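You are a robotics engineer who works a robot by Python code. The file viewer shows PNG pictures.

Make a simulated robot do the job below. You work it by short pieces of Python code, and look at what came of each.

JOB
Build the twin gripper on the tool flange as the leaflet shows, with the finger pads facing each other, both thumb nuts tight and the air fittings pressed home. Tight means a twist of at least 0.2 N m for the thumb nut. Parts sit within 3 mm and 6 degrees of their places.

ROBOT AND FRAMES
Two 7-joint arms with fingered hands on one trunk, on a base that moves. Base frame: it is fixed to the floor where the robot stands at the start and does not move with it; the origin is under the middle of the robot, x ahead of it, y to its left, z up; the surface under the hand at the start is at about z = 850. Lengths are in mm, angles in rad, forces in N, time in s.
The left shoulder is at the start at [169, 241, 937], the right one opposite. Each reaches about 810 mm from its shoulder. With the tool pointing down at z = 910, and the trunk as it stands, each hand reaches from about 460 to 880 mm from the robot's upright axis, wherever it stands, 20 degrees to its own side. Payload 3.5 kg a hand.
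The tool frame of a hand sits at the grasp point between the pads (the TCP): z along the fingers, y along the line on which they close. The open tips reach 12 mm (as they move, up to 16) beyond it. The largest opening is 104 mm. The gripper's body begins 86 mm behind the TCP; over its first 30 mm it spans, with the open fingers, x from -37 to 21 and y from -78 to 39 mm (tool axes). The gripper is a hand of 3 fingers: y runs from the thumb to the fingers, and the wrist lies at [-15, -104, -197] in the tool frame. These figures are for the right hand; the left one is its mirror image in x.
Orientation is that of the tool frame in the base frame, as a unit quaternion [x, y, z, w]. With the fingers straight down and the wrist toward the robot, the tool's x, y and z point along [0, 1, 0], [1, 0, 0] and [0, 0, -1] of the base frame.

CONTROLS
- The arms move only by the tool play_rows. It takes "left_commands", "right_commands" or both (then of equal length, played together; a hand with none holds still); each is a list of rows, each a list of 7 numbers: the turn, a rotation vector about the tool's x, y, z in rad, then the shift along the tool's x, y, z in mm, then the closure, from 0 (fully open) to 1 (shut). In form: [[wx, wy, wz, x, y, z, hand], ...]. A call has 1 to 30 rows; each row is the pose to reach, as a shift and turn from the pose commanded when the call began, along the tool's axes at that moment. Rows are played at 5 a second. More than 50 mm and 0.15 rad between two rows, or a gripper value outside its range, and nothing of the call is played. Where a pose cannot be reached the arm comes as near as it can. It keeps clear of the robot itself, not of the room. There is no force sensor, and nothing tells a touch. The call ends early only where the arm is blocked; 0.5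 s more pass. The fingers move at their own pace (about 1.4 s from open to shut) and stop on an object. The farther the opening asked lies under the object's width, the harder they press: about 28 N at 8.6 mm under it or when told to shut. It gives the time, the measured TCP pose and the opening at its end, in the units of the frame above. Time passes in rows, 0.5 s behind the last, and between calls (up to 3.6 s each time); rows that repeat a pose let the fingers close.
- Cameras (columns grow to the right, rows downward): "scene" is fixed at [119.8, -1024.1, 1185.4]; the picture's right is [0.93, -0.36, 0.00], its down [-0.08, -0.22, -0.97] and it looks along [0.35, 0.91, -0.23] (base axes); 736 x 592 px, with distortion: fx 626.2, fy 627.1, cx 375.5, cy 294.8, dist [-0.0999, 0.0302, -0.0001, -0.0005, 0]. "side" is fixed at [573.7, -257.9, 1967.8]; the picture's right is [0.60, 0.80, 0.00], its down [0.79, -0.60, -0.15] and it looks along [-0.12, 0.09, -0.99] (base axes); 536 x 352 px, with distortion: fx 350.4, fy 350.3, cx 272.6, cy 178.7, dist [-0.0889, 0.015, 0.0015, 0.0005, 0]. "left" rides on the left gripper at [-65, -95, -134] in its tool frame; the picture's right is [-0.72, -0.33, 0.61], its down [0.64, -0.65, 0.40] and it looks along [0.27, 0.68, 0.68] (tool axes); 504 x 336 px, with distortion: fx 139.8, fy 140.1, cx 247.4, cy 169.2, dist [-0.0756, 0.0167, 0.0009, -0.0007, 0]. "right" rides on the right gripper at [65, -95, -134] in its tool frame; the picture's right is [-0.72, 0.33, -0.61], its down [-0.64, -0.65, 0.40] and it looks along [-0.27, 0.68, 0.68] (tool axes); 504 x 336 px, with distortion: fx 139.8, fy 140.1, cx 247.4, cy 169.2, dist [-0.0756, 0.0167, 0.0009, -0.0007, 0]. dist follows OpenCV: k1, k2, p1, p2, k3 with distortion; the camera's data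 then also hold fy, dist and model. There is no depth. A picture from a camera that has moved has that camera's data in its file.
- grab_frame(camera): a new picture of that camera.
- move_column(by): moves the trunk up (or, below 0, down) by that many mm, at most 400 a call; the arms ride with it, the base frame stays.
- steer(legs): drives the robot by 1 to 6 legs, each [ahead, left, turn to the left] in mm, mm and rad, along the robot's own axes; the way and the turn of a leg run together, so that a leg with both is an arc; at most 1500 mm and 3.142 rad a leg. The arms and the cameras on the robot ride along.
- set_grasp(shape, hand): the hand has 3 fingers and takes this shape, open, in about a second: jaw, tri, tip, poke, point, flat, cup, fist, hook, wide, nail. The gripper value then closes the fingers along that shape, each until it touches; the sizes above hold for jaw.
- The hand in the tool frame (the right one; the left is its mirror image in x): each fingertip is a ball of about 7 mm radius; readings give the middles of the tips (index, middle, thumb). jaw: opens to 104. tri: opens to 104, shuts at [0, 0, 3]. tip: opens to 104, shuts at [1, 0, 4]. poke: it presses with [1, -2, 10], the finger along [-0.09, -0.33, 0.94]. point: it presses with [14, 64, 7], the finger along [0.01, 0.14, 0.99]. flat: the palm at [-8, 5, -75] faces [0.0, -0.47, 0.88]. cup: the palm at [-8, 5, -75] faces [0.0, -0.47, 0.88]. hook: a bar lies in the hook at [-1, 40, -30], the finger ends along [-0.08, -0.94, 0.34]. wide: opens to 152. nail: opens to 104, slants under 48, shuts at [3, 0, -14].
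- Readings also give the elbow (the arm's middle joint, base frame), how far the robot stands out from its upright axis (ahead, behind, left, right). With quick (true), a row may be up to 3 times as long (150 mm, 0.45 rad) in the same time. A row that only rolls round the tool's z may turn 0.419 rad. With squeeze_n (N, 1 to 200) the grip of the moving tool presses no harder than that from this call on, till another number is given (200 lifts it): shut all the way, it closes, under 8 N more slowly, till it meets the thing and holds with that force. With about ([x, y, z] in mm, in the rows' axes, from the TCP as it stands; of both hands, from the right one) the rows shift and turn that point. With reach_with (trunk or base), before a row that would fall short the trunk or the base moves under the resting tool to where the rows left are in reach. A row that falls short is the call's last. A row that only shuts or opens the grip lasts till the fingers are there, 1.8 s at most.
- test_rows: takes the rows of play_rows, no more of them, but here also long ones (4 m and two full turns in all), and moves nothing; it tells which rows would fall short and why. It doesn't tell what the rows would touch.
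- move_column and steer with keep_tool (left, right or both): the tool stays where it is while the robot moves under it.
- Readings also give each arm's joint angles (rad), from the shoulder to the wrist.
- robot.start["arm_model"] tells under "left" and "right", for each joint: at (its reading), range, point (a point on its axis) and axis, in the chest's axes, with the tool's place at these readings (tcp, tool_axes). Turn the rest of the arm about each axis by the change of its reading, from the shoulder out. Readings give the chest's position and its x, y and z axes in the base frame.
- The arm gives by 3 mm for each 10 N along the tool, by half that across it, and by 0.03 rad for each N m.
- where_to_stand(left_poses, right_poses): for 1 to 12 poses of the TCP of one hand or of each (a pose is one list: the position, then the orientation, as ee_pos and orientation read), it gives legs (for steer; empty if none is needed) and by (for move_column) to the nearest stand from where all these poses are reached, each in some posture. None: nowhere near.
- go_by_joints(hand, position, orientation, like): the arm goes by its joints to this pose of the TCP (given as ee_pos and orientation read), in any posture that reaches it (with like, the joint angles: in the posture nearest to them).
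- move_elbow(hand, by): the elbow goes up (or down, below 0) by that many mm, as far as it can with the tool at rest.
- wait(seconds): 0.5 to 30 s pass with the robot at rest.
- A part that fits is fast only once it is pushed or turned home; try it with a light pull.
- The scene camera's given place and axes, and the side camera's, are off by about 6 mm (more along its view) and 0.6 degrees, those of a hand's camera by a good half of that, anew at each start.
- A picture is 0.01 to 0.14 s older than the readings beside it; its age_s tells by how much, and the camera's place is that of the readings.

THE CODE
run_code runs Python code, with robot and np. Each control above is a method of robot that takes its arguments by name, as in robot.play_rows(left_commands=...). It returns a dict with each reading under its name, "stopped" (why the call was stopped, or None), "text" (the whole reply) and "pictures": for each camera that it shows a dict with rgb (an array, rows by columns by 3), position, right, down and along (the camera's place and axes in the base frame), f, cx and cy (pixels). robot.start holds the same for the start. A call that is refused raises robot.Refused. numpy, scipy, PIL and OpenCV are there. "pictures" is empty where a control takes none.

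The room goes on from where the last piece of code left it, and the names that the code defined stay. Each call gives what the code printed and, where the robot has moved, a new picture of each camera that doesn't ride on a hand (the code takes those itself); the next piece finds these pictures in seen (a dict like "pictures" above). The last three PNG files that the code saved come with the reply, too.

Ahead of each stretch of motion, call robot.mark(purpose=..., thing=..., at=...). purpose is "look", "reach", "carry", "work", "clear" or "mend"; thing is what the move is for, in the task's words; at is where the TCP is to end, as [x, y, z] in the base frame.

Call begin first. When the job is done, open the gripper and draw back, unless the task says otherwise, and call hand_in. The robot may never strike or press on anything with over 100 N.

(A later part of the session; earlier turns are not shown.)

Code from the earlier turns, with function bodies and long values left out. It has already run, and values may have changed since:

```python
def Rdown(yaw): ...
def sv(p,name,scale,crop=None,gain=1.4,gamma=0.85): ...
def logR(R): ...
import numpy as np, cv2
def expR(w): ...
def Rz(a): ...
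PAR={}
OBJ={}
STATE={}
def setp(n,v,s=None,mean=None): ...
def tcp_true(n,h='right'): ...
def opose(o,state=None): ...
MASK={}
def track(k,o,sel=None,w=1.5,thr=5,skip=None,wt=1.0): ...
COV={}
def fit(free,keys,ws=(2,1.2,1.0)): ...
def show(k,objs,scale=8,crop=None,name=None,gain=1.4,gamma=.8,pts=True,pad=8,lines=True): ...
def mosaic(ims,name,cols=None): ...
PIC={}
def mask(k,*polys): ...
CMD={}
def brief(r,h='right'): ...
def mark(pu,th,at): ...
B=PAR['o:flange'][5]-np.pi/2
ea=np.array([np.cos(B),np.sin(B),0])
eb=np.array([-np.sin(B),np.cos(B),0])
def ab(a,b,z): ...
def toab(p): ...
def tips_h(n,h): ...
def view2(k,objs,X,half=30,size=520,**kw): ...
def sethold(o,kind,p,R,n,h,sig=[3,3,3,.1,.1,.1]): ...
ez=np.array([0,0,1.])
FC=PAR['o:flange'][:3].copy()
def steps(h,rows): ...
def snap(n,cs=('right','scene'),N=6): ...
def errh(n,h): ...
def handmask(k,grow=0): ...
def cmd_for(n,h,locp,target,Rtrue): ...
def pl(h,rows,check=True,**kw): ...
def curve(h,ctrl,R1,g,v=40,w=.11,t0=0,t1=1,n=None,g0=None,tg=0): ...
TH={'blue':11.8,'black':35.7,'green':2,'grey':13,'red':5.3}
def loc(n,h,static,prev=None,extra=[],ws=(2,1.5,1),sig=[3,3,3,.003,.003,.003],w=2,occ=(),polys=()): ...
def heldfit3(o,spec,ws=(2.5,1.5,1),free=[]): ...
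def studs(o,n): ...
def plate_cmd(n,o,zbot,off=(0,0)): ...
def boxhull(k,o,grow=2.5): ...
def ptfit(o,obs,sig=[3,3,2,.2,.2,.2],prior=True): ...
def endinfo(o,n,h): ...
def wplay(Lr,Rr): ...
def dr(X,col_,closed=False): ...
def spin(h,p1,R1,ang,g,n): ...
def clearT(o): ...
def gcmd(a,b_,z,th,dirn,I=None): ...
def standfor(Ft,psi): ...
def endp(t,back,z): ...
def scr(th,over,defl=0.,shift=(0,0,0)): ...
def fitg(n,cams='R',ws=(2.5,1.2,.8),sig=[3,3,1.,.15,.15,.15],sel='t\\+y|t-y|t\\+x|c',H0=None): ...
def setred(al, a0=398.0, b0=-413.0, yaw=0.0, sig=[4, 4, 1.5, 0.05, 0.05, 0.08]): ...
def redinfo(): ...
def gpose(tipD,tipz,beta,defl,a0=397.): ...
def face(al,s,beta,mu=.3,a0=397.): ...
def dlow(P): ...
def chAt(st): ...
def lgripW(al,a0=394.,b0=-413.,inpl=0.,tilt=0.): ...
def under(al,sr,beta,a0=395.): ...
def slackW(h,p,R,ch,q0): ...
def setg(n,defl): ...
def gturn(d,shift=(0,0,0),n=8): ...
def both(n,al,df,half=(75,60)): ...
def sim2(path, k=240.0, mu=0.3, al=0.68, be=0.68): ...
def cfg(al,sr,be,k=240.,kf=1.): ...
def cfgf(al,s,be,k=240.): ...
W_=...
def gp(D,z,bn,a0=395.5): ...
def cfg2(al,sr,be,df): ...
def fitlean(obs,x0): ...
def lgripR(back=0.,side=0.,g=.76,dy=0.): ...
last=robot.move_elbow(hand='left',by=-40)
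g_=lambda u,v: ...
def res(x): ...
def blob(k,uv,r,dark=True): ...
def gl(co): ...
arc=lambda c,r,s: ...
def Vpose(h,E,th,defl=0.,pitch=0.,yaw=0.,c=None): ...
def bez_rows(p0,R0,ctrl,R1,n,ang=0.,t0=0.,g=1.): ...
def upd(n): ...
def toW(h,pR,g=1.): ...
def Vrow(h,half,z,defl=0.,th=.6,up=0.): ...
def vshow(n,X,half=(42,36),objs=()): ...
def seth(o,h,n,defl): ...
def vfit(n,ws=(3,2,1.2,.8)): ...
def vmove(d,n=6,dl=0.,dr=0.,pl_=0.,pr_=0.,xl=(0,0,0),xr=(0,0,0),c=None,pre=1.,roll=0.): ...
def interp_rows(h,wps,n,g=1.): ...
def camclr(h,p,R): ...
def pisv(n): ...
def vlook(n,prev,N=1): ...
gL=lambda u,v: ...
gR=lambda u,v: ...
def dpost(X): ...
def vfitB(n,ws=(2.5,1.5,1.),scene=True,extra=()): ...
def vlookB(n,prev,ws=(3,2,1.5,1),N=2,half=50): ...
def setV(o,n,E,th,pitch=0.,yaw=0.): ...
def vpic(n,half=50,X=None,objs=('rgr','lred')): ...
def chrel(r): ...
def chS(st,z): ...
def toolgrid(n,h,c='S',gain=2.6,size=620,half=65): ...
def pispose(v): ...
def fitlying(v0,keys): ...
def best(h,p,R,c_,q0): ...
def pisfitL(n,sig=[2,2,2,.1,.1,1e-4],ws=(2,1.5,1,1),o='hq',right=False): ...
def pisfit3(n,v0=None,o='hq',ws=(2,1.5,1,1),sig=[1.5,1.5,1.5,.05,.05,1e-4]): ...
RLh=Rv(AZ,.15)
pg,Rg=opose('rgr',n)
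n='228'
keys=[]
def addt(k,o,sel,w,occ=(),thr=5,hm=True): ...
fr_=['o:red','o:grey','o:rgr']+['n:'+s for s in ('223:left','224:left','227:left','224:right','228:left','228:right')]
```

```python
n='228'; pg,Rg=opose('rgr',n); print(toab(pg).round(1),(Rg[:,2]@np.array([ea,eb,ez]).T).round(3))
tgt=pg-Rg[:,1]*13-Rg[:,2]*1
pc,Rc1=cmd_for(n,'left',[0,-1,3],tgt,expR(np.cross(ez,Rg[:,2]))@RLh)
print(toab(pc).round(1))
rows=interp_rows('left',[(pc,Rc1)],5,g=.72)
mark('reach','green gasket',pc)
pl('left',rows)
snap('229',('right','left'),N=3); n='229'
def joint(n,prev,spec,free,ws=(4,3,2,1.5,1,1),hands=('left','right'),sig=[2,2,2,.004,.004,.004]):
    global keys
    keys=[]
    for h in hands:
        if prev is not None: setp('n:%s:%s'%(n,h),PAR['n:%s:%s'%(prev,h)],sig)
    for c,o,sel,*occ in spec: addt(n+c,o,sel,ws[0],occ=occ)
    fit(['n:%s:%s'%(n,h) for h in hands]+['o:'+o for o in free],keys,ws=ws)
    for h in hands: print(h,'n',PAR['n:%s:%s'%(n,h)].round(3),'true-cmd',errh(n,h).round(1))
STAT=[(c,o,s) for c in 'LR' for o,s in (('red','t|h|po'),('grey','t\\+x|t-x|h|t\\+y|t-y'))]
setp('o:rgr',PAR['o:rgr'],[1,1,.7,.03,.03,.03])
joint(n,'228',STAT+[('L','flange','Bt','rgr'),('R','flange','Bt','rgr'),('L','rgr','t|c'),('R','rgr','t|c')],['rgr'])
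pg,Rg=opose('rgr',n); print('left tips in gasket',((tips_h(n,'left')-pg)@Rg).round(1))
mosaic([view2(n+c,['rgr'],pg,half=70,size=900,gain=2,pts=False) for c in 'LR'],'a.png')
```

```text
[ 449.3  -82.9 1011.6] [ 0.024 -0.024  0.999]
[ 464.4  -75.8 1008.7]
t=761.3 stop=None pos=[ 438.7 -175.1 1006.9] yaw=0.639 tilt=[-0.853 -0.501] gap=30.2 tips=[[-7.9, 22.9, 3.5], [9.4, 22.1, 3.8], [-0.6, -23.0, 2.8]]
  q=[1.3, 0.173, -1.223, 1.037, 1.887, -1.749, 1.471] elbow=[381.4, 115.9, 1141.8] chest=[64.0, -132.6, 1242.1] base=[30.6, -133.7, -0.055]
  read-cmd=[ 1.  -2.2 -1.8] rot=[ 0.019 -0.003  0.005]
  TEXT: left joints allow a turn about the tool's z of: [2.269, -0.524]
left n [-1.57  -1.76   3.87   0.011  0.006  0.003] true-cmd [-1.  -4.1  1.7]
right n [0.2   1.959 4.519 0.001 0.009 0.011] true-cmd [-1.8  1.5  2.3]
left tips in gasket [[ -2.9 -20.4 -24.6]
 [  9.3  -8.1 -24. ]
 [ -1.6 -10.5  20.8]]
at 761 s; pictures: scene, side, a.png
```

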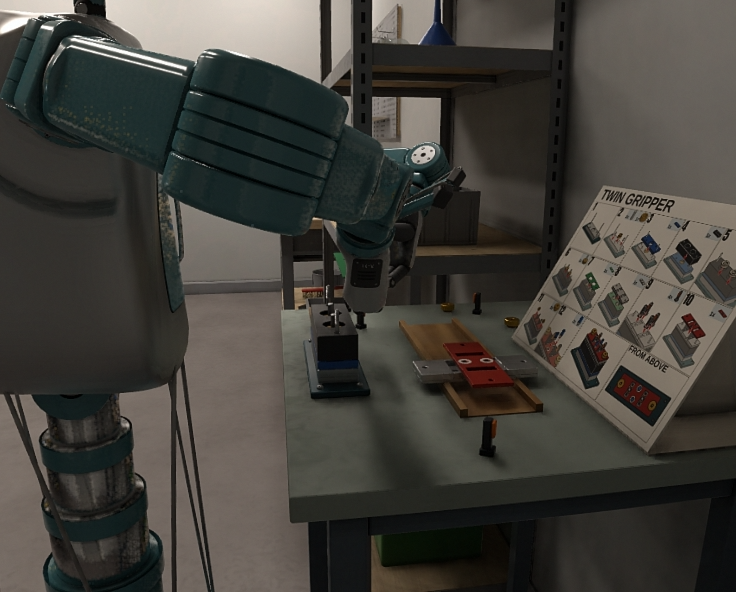

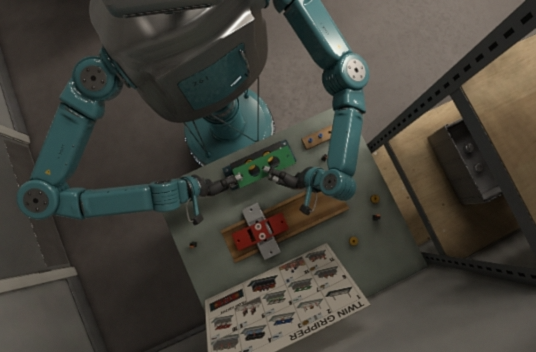

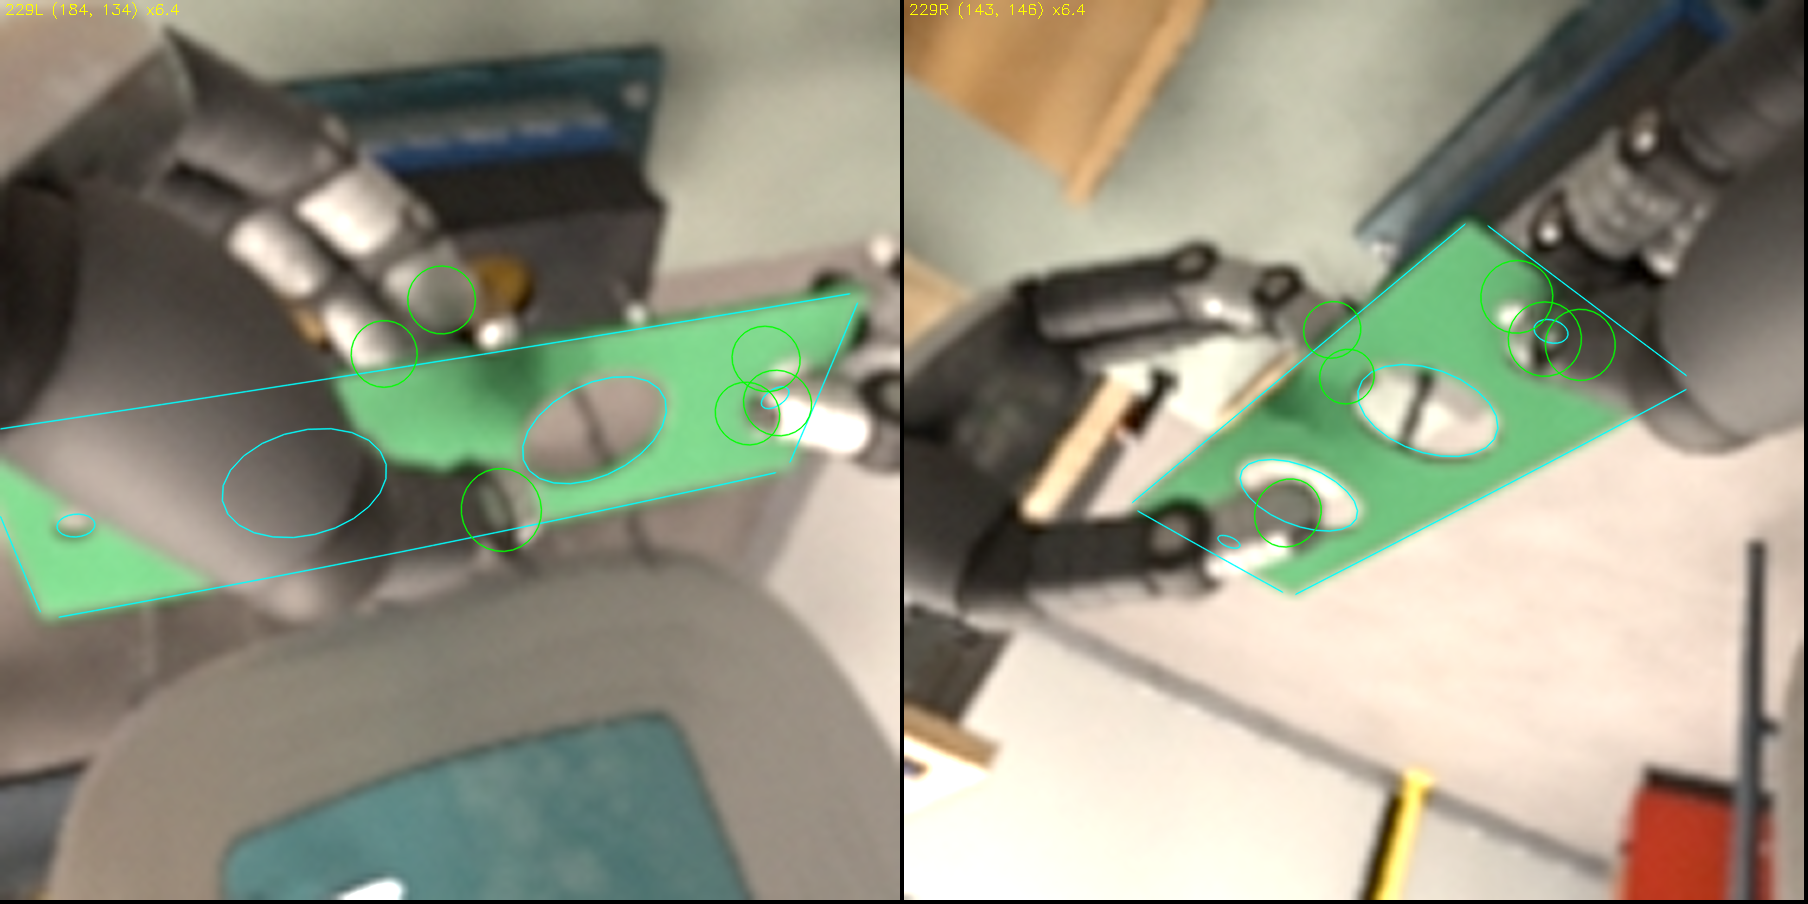

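```python
pc,Rc1=CMD['left']
pl('left',[(pc,Rc1,1.),(pc,Rc1,1.)],squeeze_n=200)
snap('230',('right','left'),N=2); n='230'
setp('o:rgr',PAR['o:rgr'],[1,1,.7,.05,.05,.05])
joint(n,'229',STAT+[('L','flange','Bt','rgr'),('R','flange','Bt','rgr'),('L','rgr','t|c'),('R','rgr','t|c')],['rgr'])
pg,Rg=opose('rgr',n); print('left tips in gasket',((tips_h(n,'left')-pg)@Rg).round(1),(Rg[:,2]@np.array([ea,eb,ez]).T).round(3))
mosaic([view2(n+c,['rgr'],pg,half=70,size=900,gain=2,pts=False) for c in 'LR'],'a.png')
```

```text
t=763.4 stop=None pos=[ 438.6 -175.1 1006.9] yaw=0.647 tilt=[-0.854 -0.499] gap=0.0 tips=[[-10.0, 3.9, 2.7], [9.0, 4.1, 4.0], [-0.6, -5.5, 2.9]]
  q=[1.3, 0.171, -1.223, 1.035, 1.888, -1.751, 1.47] elbow=[381.4, 115.9, 1141.8] chest=[64.0, -132.7, 1242.1] base=[30.6, -133.7, -0.055]
  read-cmd=[ 0.9 -2.2 -1.8] rot=[ 0.02  -0.002  0.004]
  TEXT: left joints allow a turn about the tool's z of: [2.269, -0.524]
left n [-1.707 -1.805  3.915  0.011  0.005  0.004] true-cmd [-1.2 -4.1  1.8]
right n [0.342 1.919 4.785 0.001 0.01  0.011] true-cmd [-1.5  1.5  2.4]
left tips in gasket [[ -6.  -20.1  -4.5]
 [  6.9  -6.1  -5. ]
 [ -0.4 -12.3   4.7]] [ 0.046 -0.011  0.999]
at 763 s; pictures: scene, side, a.png
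```

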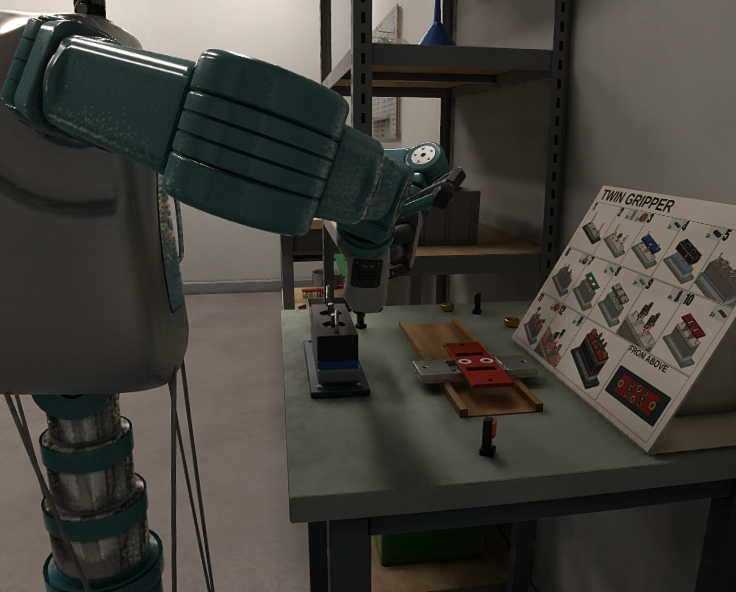

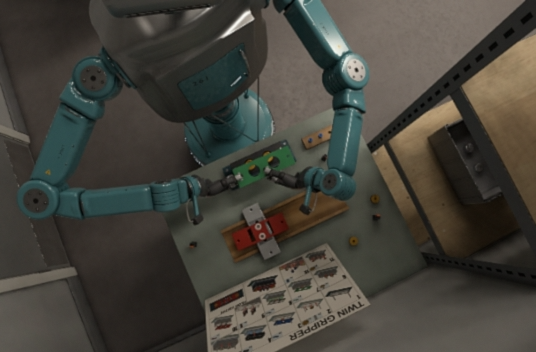

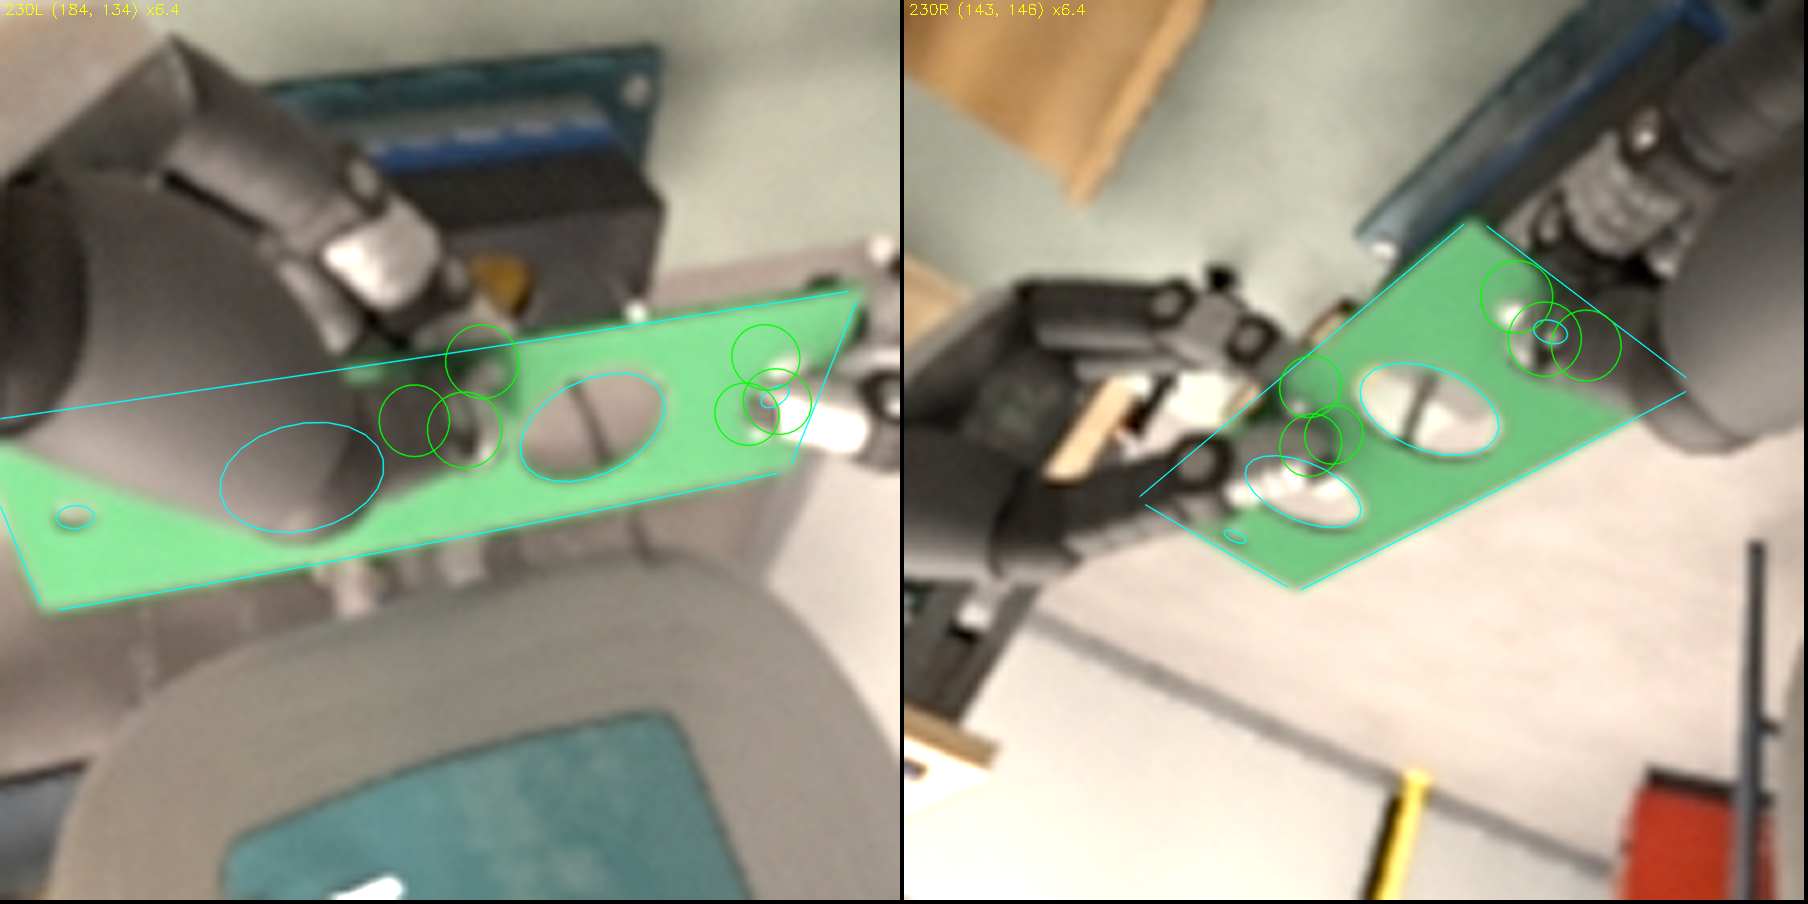

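```python
n='230'; pg,Rg=opose('rgr',n); sethold('lgr','green',pg,Rg,n,'left')
pr0,Rr0=CMD['right']; zb=-Rr0[:,2]
pcL,RcL=plate_cmd(n,'lgr',984); print(toab(pcL).round(1))
mark('clear','green gasket',pr0+45*zb)
pl('right',[(pr0,Rr0,.74),(pr0+8*zb,Rr0,.74),(pr0+25*zb,Rr0,.74),(pr0+45*zb,Rr0,.6)])
Rr=curve('right',[ab(460,-260,1030),ab(540,-280,1040),ab(600,-260,1010)],Rdown(B),.33,v=30,w=.12)
Lr=interp_rows('left',[(pcL+8*ez+12*ea,RcL),(pcL,RcL)],7); Lr=Lr+[Lr[-1]]*(len(Rr)-7)
print(len(Rr),steps('right',Rr))
mark('carry','green gasket onto the studs',pcL)
wplay(Lr,Rr); brief(last)
snap('231',('right','left','scene'),N=4); n='231'
setp('n:231:left',PAR['n:230:left'])
mosaic([show(n+'L',['lgr','black','flange','grey','red'],3.2,crop=(120,0,400,280),pts=False),view2(n+'S',['lgr','flange'],ab(412,-85,965),half=45,size=896,pts=False)],'a.png')
```

```text
[427.2 -78.  984. ]
t=765.7 stop=None pos=[ 394.2 -292.7 1010.4] yaw=-2.254 tilt=[0.242 0.957] gap=40.1 tips=[[7.4, 27.7, 3.8], [-8.4, 28.1, 4.4], [0.4, -28.0, 3.1]]
  q=[1.225, 1.309, -1.436, 2.253, 1.775, -0.768, 2.527] elbow=[153.8, -660.9, 1197.1] chest=[64.1, -132.6, 1242.1] base=[30.6, -133.7, -0.055]
  read-cmd=[-2.2  0.2 -1.8] rot=[ 0.008  0.    -0.014]
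  TEXT: right joints allow a turn about the tool's z of: [1.571, -1.047]
19 (np.float64(10.30691974566756), np.float64(0.11444133657436523))
t 770.0 L [[-12.9, 2.3, 3.2], [8.4, 3.1, 2.7], [-2.5, -6.5, 2.2]] R [[9.0, 42.2, 4.1], [-7.5, 42.1, 3.8], [0.4, -42.9, 2.9]] [[0.5, -3.6, -3.3], [-3.6, -2.7, -2.8]]
t=770.0 stop=None pos=[ 527.3 -384.4 1007.2] yaw=-0.224 tilt=[0.002 0.004] gap=68.9 tips=[[9.0, 42.2, 4.1], [-7.5, 42.1, 3.8], [0.4, -42.9, 2.9]]
  q=[1.571, 0.918, -1.574, 2.037, 0.846, -1.365, 1.377] elbow=[264.1, -602.9, 1222.6] chest=[62.7, -131.8, 1243.2] base=[30.6, -133.7, -0.055]
  read-cmd=[-3.6 -2.7 -2.8] rot=[ 0.004 -0.002 -0.009]
  TEXT: left joints allow a turn about the tool's z of: [2.443, -0.698] | right joints allow a turn about the tool's z of: [2.094, -3.665]
at 770 s; pictures: scene, side, a.png
```

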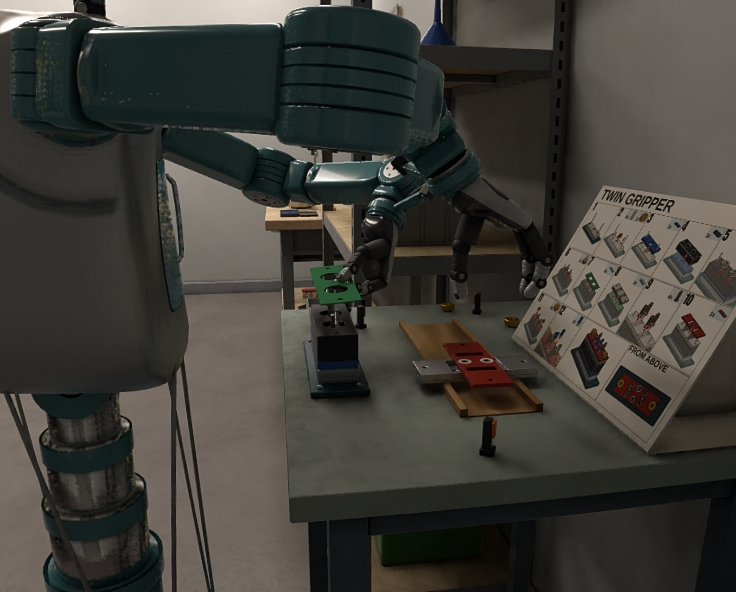

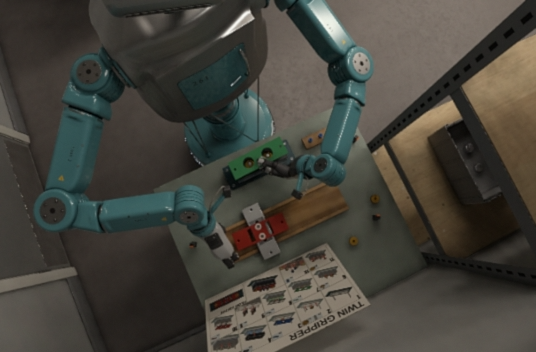

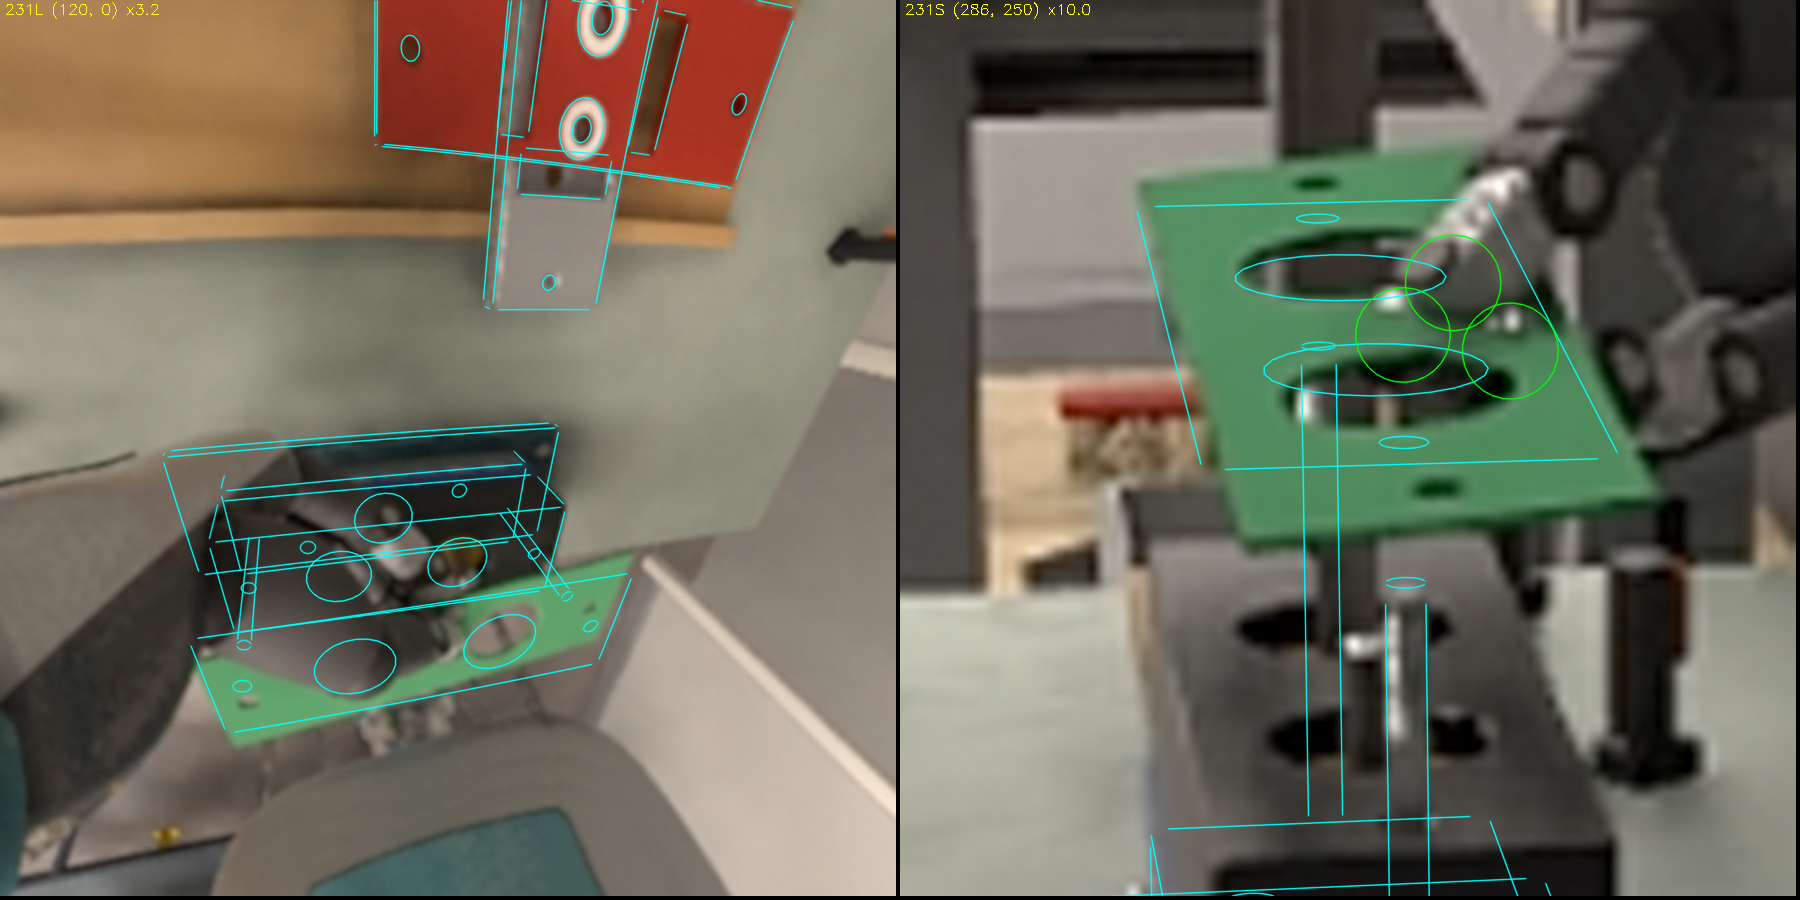

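```python
n='231'
def px(u,v,cr,s,x0=0,y0=0): return np.array([cr[0]+(u-x0+.5)/s-.5,cr[1]+(v-y0+.5)/s-.5])
S_px=lambda u,v:px(u,v,(286,250),10,900); L_px=lambda u,v:px(u,v,(120,0),3.2)
ptfit('lgr',[('231S',[85,28,0],S_px(1138,183)),('231S',[-85,28,0],S_px(1243,541)),('231S',[-85,-28,0],S_px(1657,497)),('231S',[73,0,0],S_px(1315,183)),('231S',[-73,0,0],S_px(1436,488)),('231L',[-73,0,0],L_px(590,607)),('231L',[73,0,0],L_px(246,701))])
setp('o:lgr',PAR['o:lgr'],[2,2,2,.05,.05,.05])
GS_=[('L','red','t|h|po'),('L','grey','t\\+x|t-x|h|t\\+y|t-y'),('L','flange','Bt','lgr'),('L','black','c|t-x|t-y','lgr'),('L','lgr','t|c|h'),('S','lgr','t|c|h')]
joint(n,'230',GS_,['lgr'],hands=('left',),ws=(3,2,1.5,1,1)); studs('lgr',n); print(PAR['o:lgr'].round(3),COV['o:lgr'].round(3),PAR['d:flange'] if 'd:flange' in PAR else '',{k:PAR[k].round(2) for k in PAR if k.startswith('d:')})
mosaic([show(n+'L',['lgr','black','flange'],5.6,crop=(165,110,325,250),pts=False),view2(n+'S',['lgr','flange'],ab(412,-85,970),half=36,size=896,pts=False,lines=True)],'a.png')
```

```text
lgr [ -5.464  -2.562 -12.02    1.513   0.029  -3.856] [-1.1 -0.7 -0.2  0.3  0.3 -0.4  0.5 -0.2  0.7  0.2 -0.7  1.   0.4 -0.9  0.9 -0.   0.1  0.6  0.1  0.2]
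left n [-1.533 -0.998  3.249  0.004  0.006  0.005] true-cmd [-1.1 -4.   0.3]
 hole-stud [ 5.  -2.  94.3] hole-stud [ -0.3  -2.7 107.9] normal [-0.061 -0.096  0.994]
[ -4.691  -3.147 -12.33    1.51    0.05   -3.839] [0.151 0.116 0.178 0.002 0.002 0.002] [170.503  55.495  20.725  17.038   4.321   2.751  82.791 230.192  80.572   8.295] {'d:plate': array([169.6 ,  55.96, 145.73,   3.34]), 'd:th': array([11.43, 35.38,  1.79, 12.81,  5.23]), 'd:blue': array([15.38, 45.03, 14.  ,  3.87]), 'd:black': array([30.07, 15.75]), 'd:green': array([15.94]), 'd:grey': array([43.32, 16.19,  4.5 ]), 'd:red': array([42.08, 13.48, 16.08,  9.99,  4.21]), 'd:flange': array([170.5 ,  55.5 ,  20.72,  17.04,   4.32,   2.75,  82.79, 230.19,  80.57,   8.29]), 'd:wring': array([15.4,  8.1,  7.8]), 'd:piston': array([16.04, 10.25,  4.66, 32.48]), 'd:nut': array([14. , 13.5,  2.6]), 'd:cring': array([16., 14.,  9.]), 'd:pin': array([ 3.76, 20.  ]), 'd:fit': array([ 5.96, 11.  ,  1.99]), 'd:finger': array([14. , 14. ,  6. ,  7. , 10. , 40. ,  4. ,  8. , 19. , -1.5]), 'd:holder': array([149.2 ,  39.15,  10.7 ]), 'd:hs': array([35.96]), 'd:pband': array([3.71, 6.52, 0.32])}
at 770 s; pictures: a.png
```

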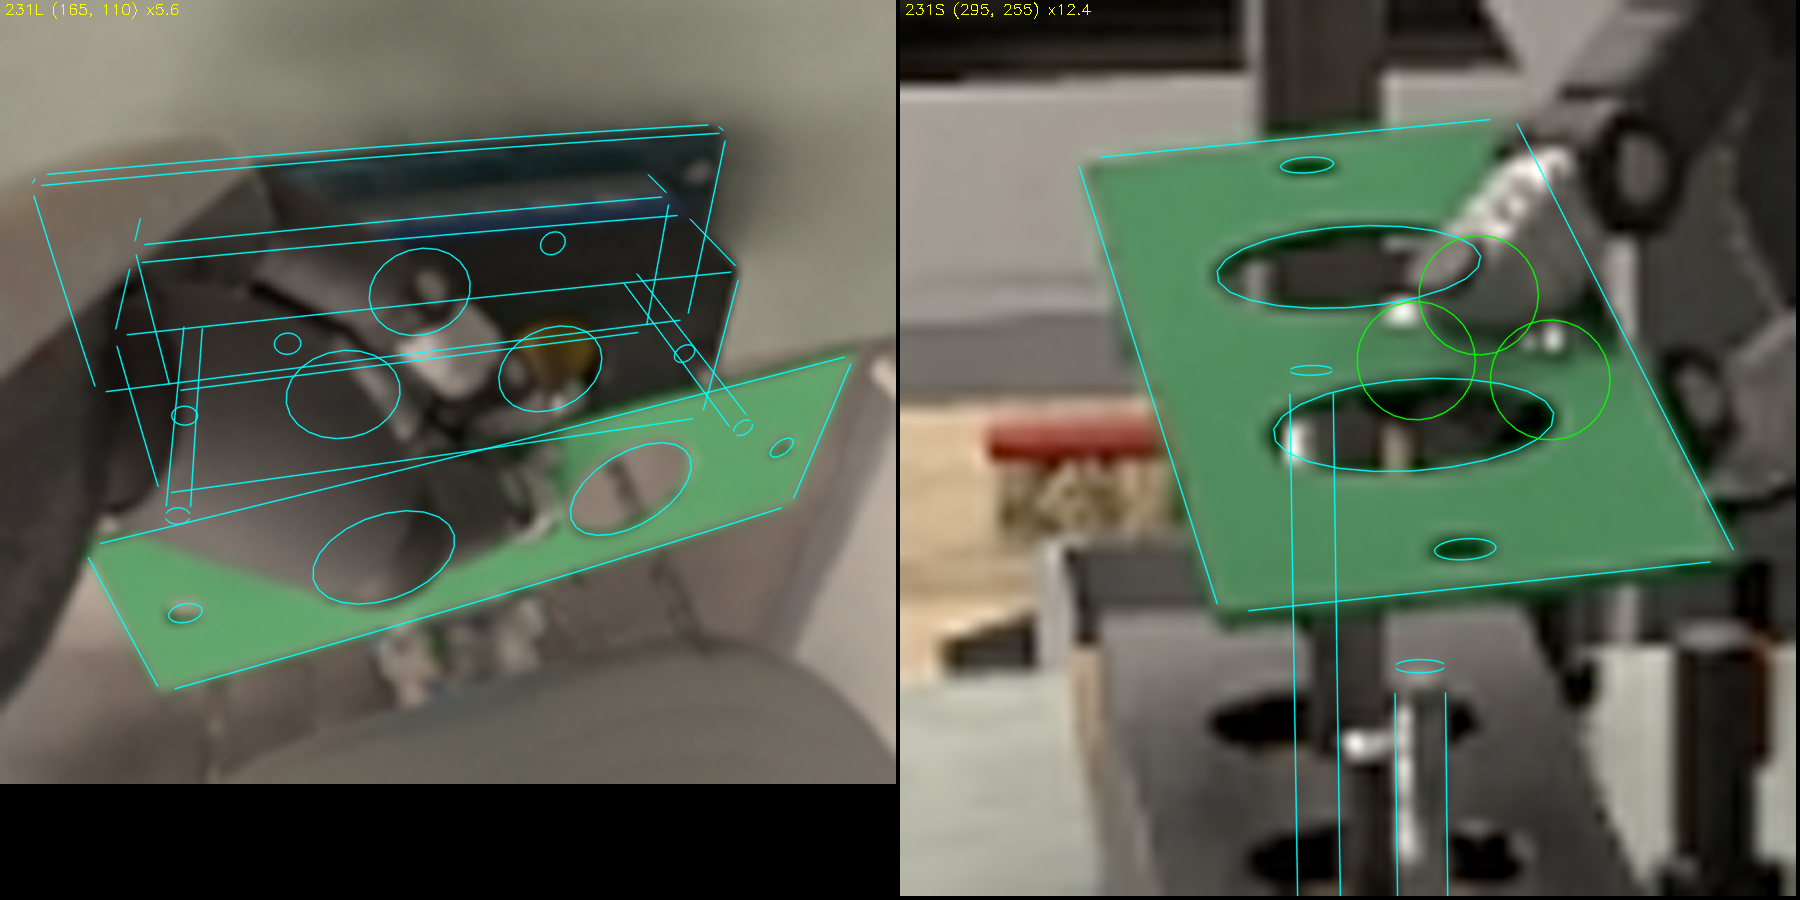

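```python
ST=np.array([W_('flange',[s*72.87,0,0]) for s in (-1,1)]); ST=ST[np.argsort(ST@eb)]; SB=(ST[1]-ST[0])/np.linalg.norm(ST[1]-ST[0]); print(toab(ST[0]),toab(ST[1]))
def gcmd2(n,o,zbot,rho,off=(0,0)):
    p,R=plate_cmd(n,o,zbot,off); Q=expR(-rho*SB); c=np.r_[FC[:2],zbot]+off[0]*ea+off[1]*eb; e=errh(n,OBJ[o]['held'])
    return c+Q@(p+e-c)-e,Q@R
pc,Rc1=gcmd2('231','lgr',968.5,.1); print(toab(pc).round(1),np.arcsin(-Rc1[2,2]))
rows=interp_rows('left',[(pc+6*ez,Rc1),(pc,Rc1)],5)
pl('left',rows)
snap('232',('left','scene'),N=5); n='232'
setp('o:lgr',PAR['o:lgr'],[1,1,1,.03,.03,.03])
joint(n,'231',GS_,['lgr'],hands=('left',),ws=(3,2,1.5,1,1)); studs('lgr',n); print(PAR['o:lgr'].round(3))
mosaic([show(n+'L',['lgr','black','flange'],5.6,crop=(165,110,325,250),pts=False),view2(n+'S',['lgr','flange'],ab(412,-85,965),half=32,size=896,pts=False,lines=True)],'a.png')
mosaic([sv(PIC[n+'L'],None,5.6,(165,110,325,250),2),view2(n+'S',[],ab(412,-85,965),half=32,size=896,lines=False,gain=2)],'b.png')
```

```text
[ 412.4 -157.8  882.2] [412.3 -12.  882.2]
[425.  -76.  969.2] 0.12623715137255073
t=771.5 stop=None pos=[ 399.5 -167.5  966.6] yaw=-0.163 tilt=[-0.862 -0.487] gap=0.0 tips=[[-6.0, 4.6, 3.4], [8.3, 1.4, 3.4], [-2.3, -7.1, 2.1]]
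  q=[1.148, 0.3, -1.211, 1.288, 1.833, -1.604, 1.421] elbow=[360.0, 155.1, 1102.5] chest=[62.7, -131.7, 1243.2] base=[30.6, -133.7, -0.055]
  read-cmd=[ 0.4 -2.8 -2.6] rot=[ 0.025 -0.003 -0.003]
  TEXT: left joints allow a turn about the tool's z of: [2.269, -0.873]
left n [-0.82   0.426  3.55  -0.001  0.009  0.005] true-cmd [-0.6 -2.1  0.6]
 hole-stud [-2.3  4.  82.7] hole-stud [ 0.3  3.8 89.8] normal [-0.04  -0.048  0.998]
[ -6.666  -3.011 -11.866   1.49    0.176  -3.776]
at 771 s; pictures: scene, side, a.png, b.png
```

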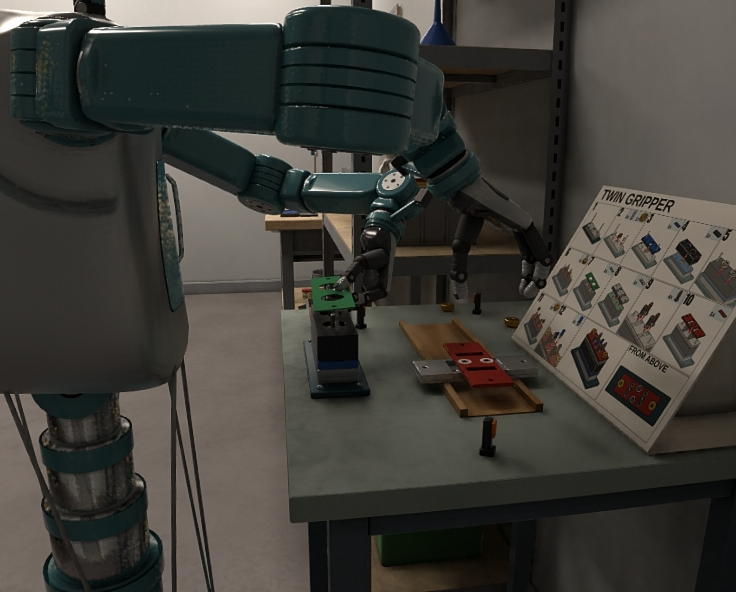

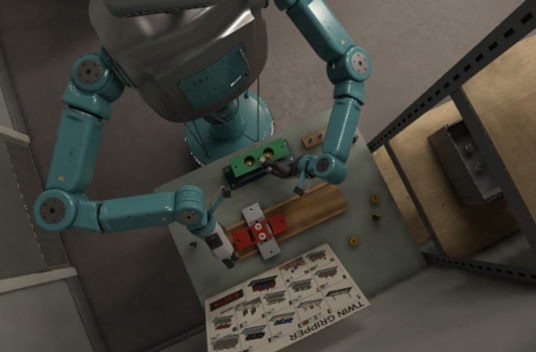

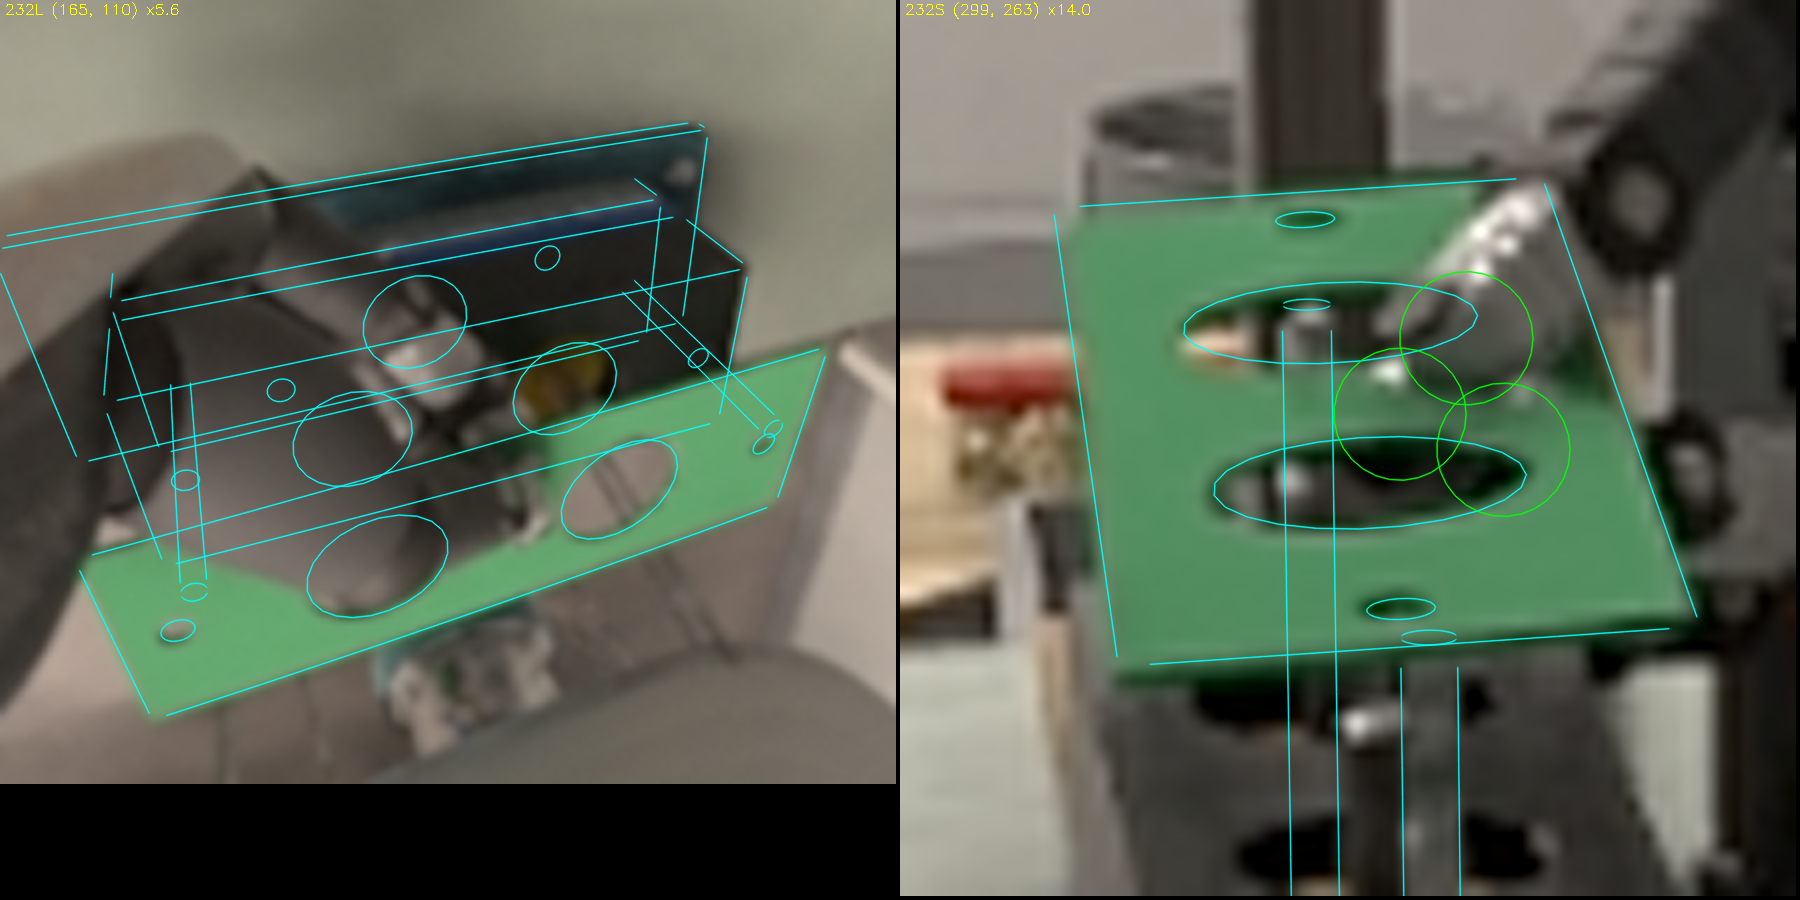

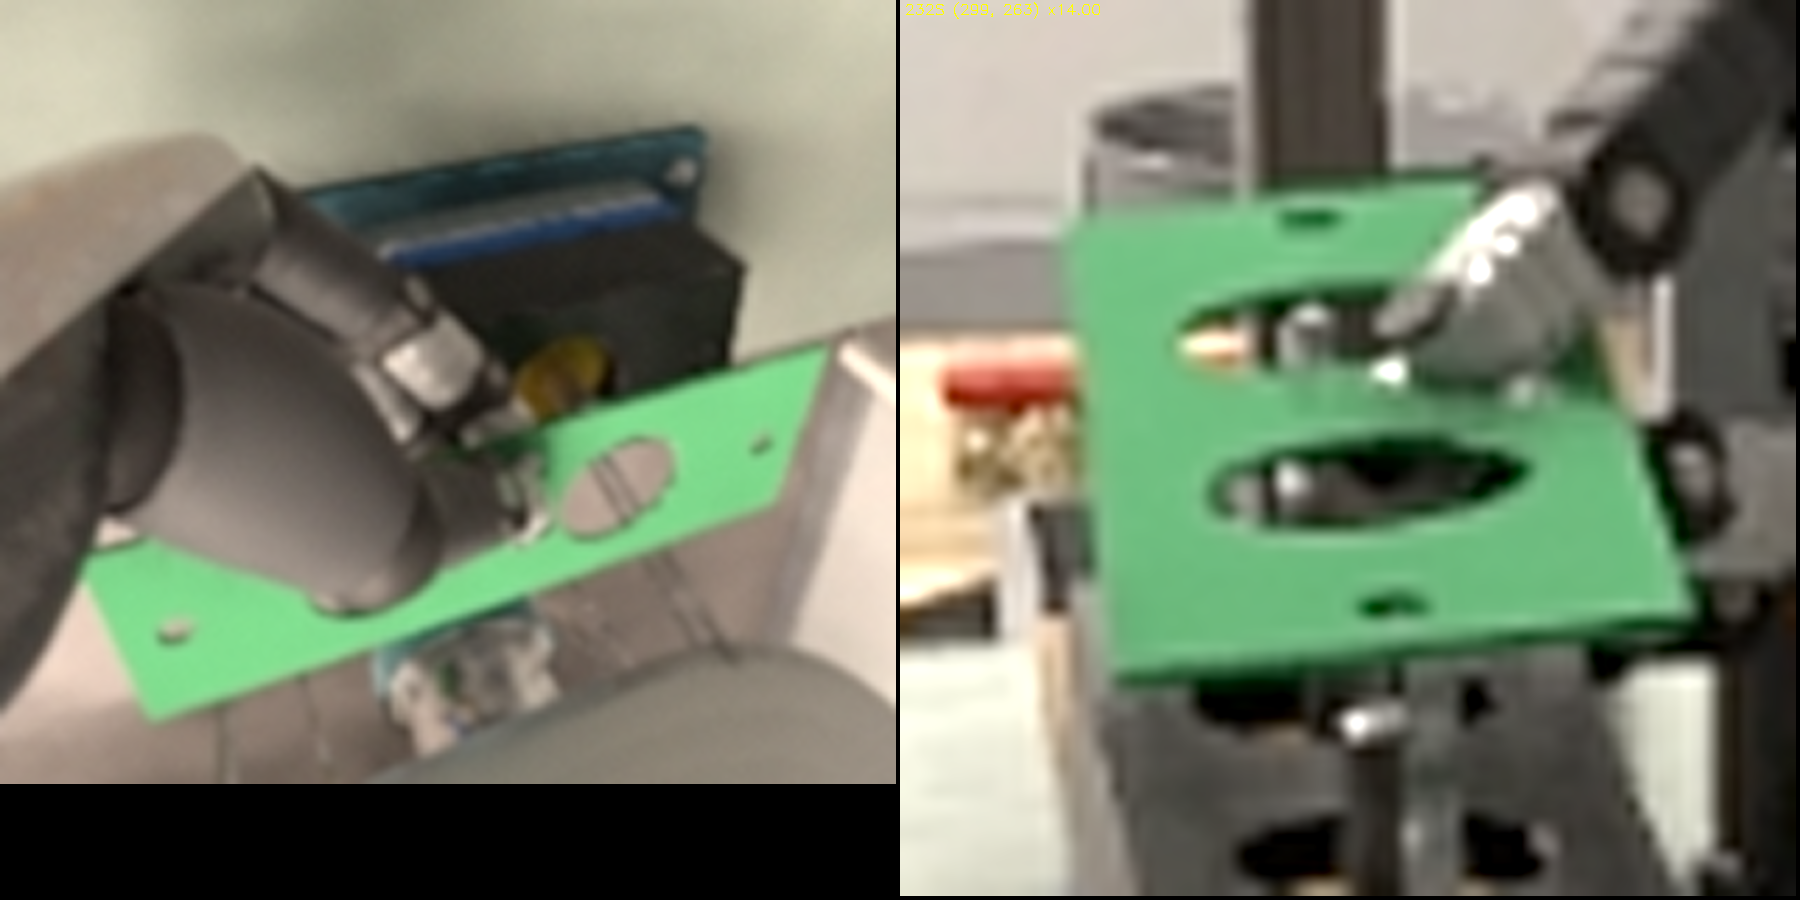

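```python
def gcmd3(n,o,zR,zL,rho=None,offR=(0,0),offL=(0,0)):
    """undersides of the right and left hole to these heights over their studs; rho: roll about the long axis (None: as it is)"""
    h=OBJ[o]['held']; p,R=opose(o,n); t=TH[OBJ[o]['kind']]; R=R if R[:,0]@eb>0 else R@Rz(np.pi)
    A=np.r_[ST[0][:2],zR]+offR[0]*ea+offR[1]*eb; Bq=np.r_[ST[1][:2],zL]+offL[0]*ea+offL[1]*eb; x=(Bq-A)/np.linalg.norm(Bq-A)
    if rho is None: rho=-np.arcsin(R[:,2]@ea)
    z=expR(-rho*SB)@ez; z=z-x*(z@x); z/=np.linalg.norm(z); Rw=np.stack([x,np.cross(z,x),z],1); dR=Rw@R.T
    tp,tR=tcp_true(n,h); cp,cR=STATE[n]['cmds'][h]; X=p-R[:,2]*t
    return cp+((A+Bq)/2+dR@(tp-X)-tp),dR@cR
pc,Rc1=gcmd3('232','lgr',968,970,.07); p0,R0=CMD['left']; print(toab(pc)-toab(p0),logR(Rc1@R0.T))
pl('left',[(p0+2*ez,R0,1.),((p0+pc)/2+3*ez,expR(.6*logR(Rc1@R0.T))@R0,1.),(pc+1*ez,Rc1,1.),(pc,Rc1,1.)],squeeze_n=7)
def glook(n,prev,N=4):
    snap(n,('left','scene'),N=N); setp('o:lgr',PAR['o:lgr'],[1,1,1,.03,.03,.03])
    joint(n,prev,GS_,['lgr'],hands=('left',),ws=(4,3,2,1.5,1,1)); studs('lgr',n); print(PAR['o:lgr'].round(3))
    mosaic([show(n+'L',['lgr','flange'],5.6,crop=(165,140,325,250),pts=False),view2(n+'S',['lgr','flange'],ab(412,-85,962),half=(32,22),size=896,pts=False,lines=True),sv(PIC[n+'L'],None,5.6,(165,140,325,250),2),view2(n+'S',[],ab(412,-85,962),half=(32,22),size=896,lines=False,gain=2)],'a.png',2)
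glook('233','232')
```

```text
[ 0.9 -3.6  0.9] [-0.041 -0.023  0.017]
t=772.7 stop=None pos=[ 400.  -170.5  967.7] yaw=-0.331 tilt=[-0.851 -0.508] gap=0.0 tips=[[-8.0, 5.9, 3.0], [9.4, 4.4, 4.6], [-0.9, -7.0, 2.5]]
  q=[1.129, 0.316, -1.194, 1.321, 1.827, -1.564, 1.414] elbow=[355.6, 162.0, 1099.8] chest=[62.7, -131.7, 1243.2] base=[30.6, -133.7, -0.055]
  read-cmd=[ 0.8 -2.1 -2.4] rot=[ 0.023  0.001 -0.001]
  TEXT: left joints allow a turn about the tool's z of: [2.269, -0.873]
left n [-0.956 -0.938  4.122  0.004  0.005  0.005] true-cmd [-0.4 -2.4  1.1]
 hole-stud [-0.3 -1.2 85.3] hole-stud [ 0.4 -1.2 88.9] normal [-0.042 -0.024  0.999]
[ -6.102  -2.824 -12.61    1.47    0.209  -3.761]
at 773 s; pictures: scene, side, a.png
```

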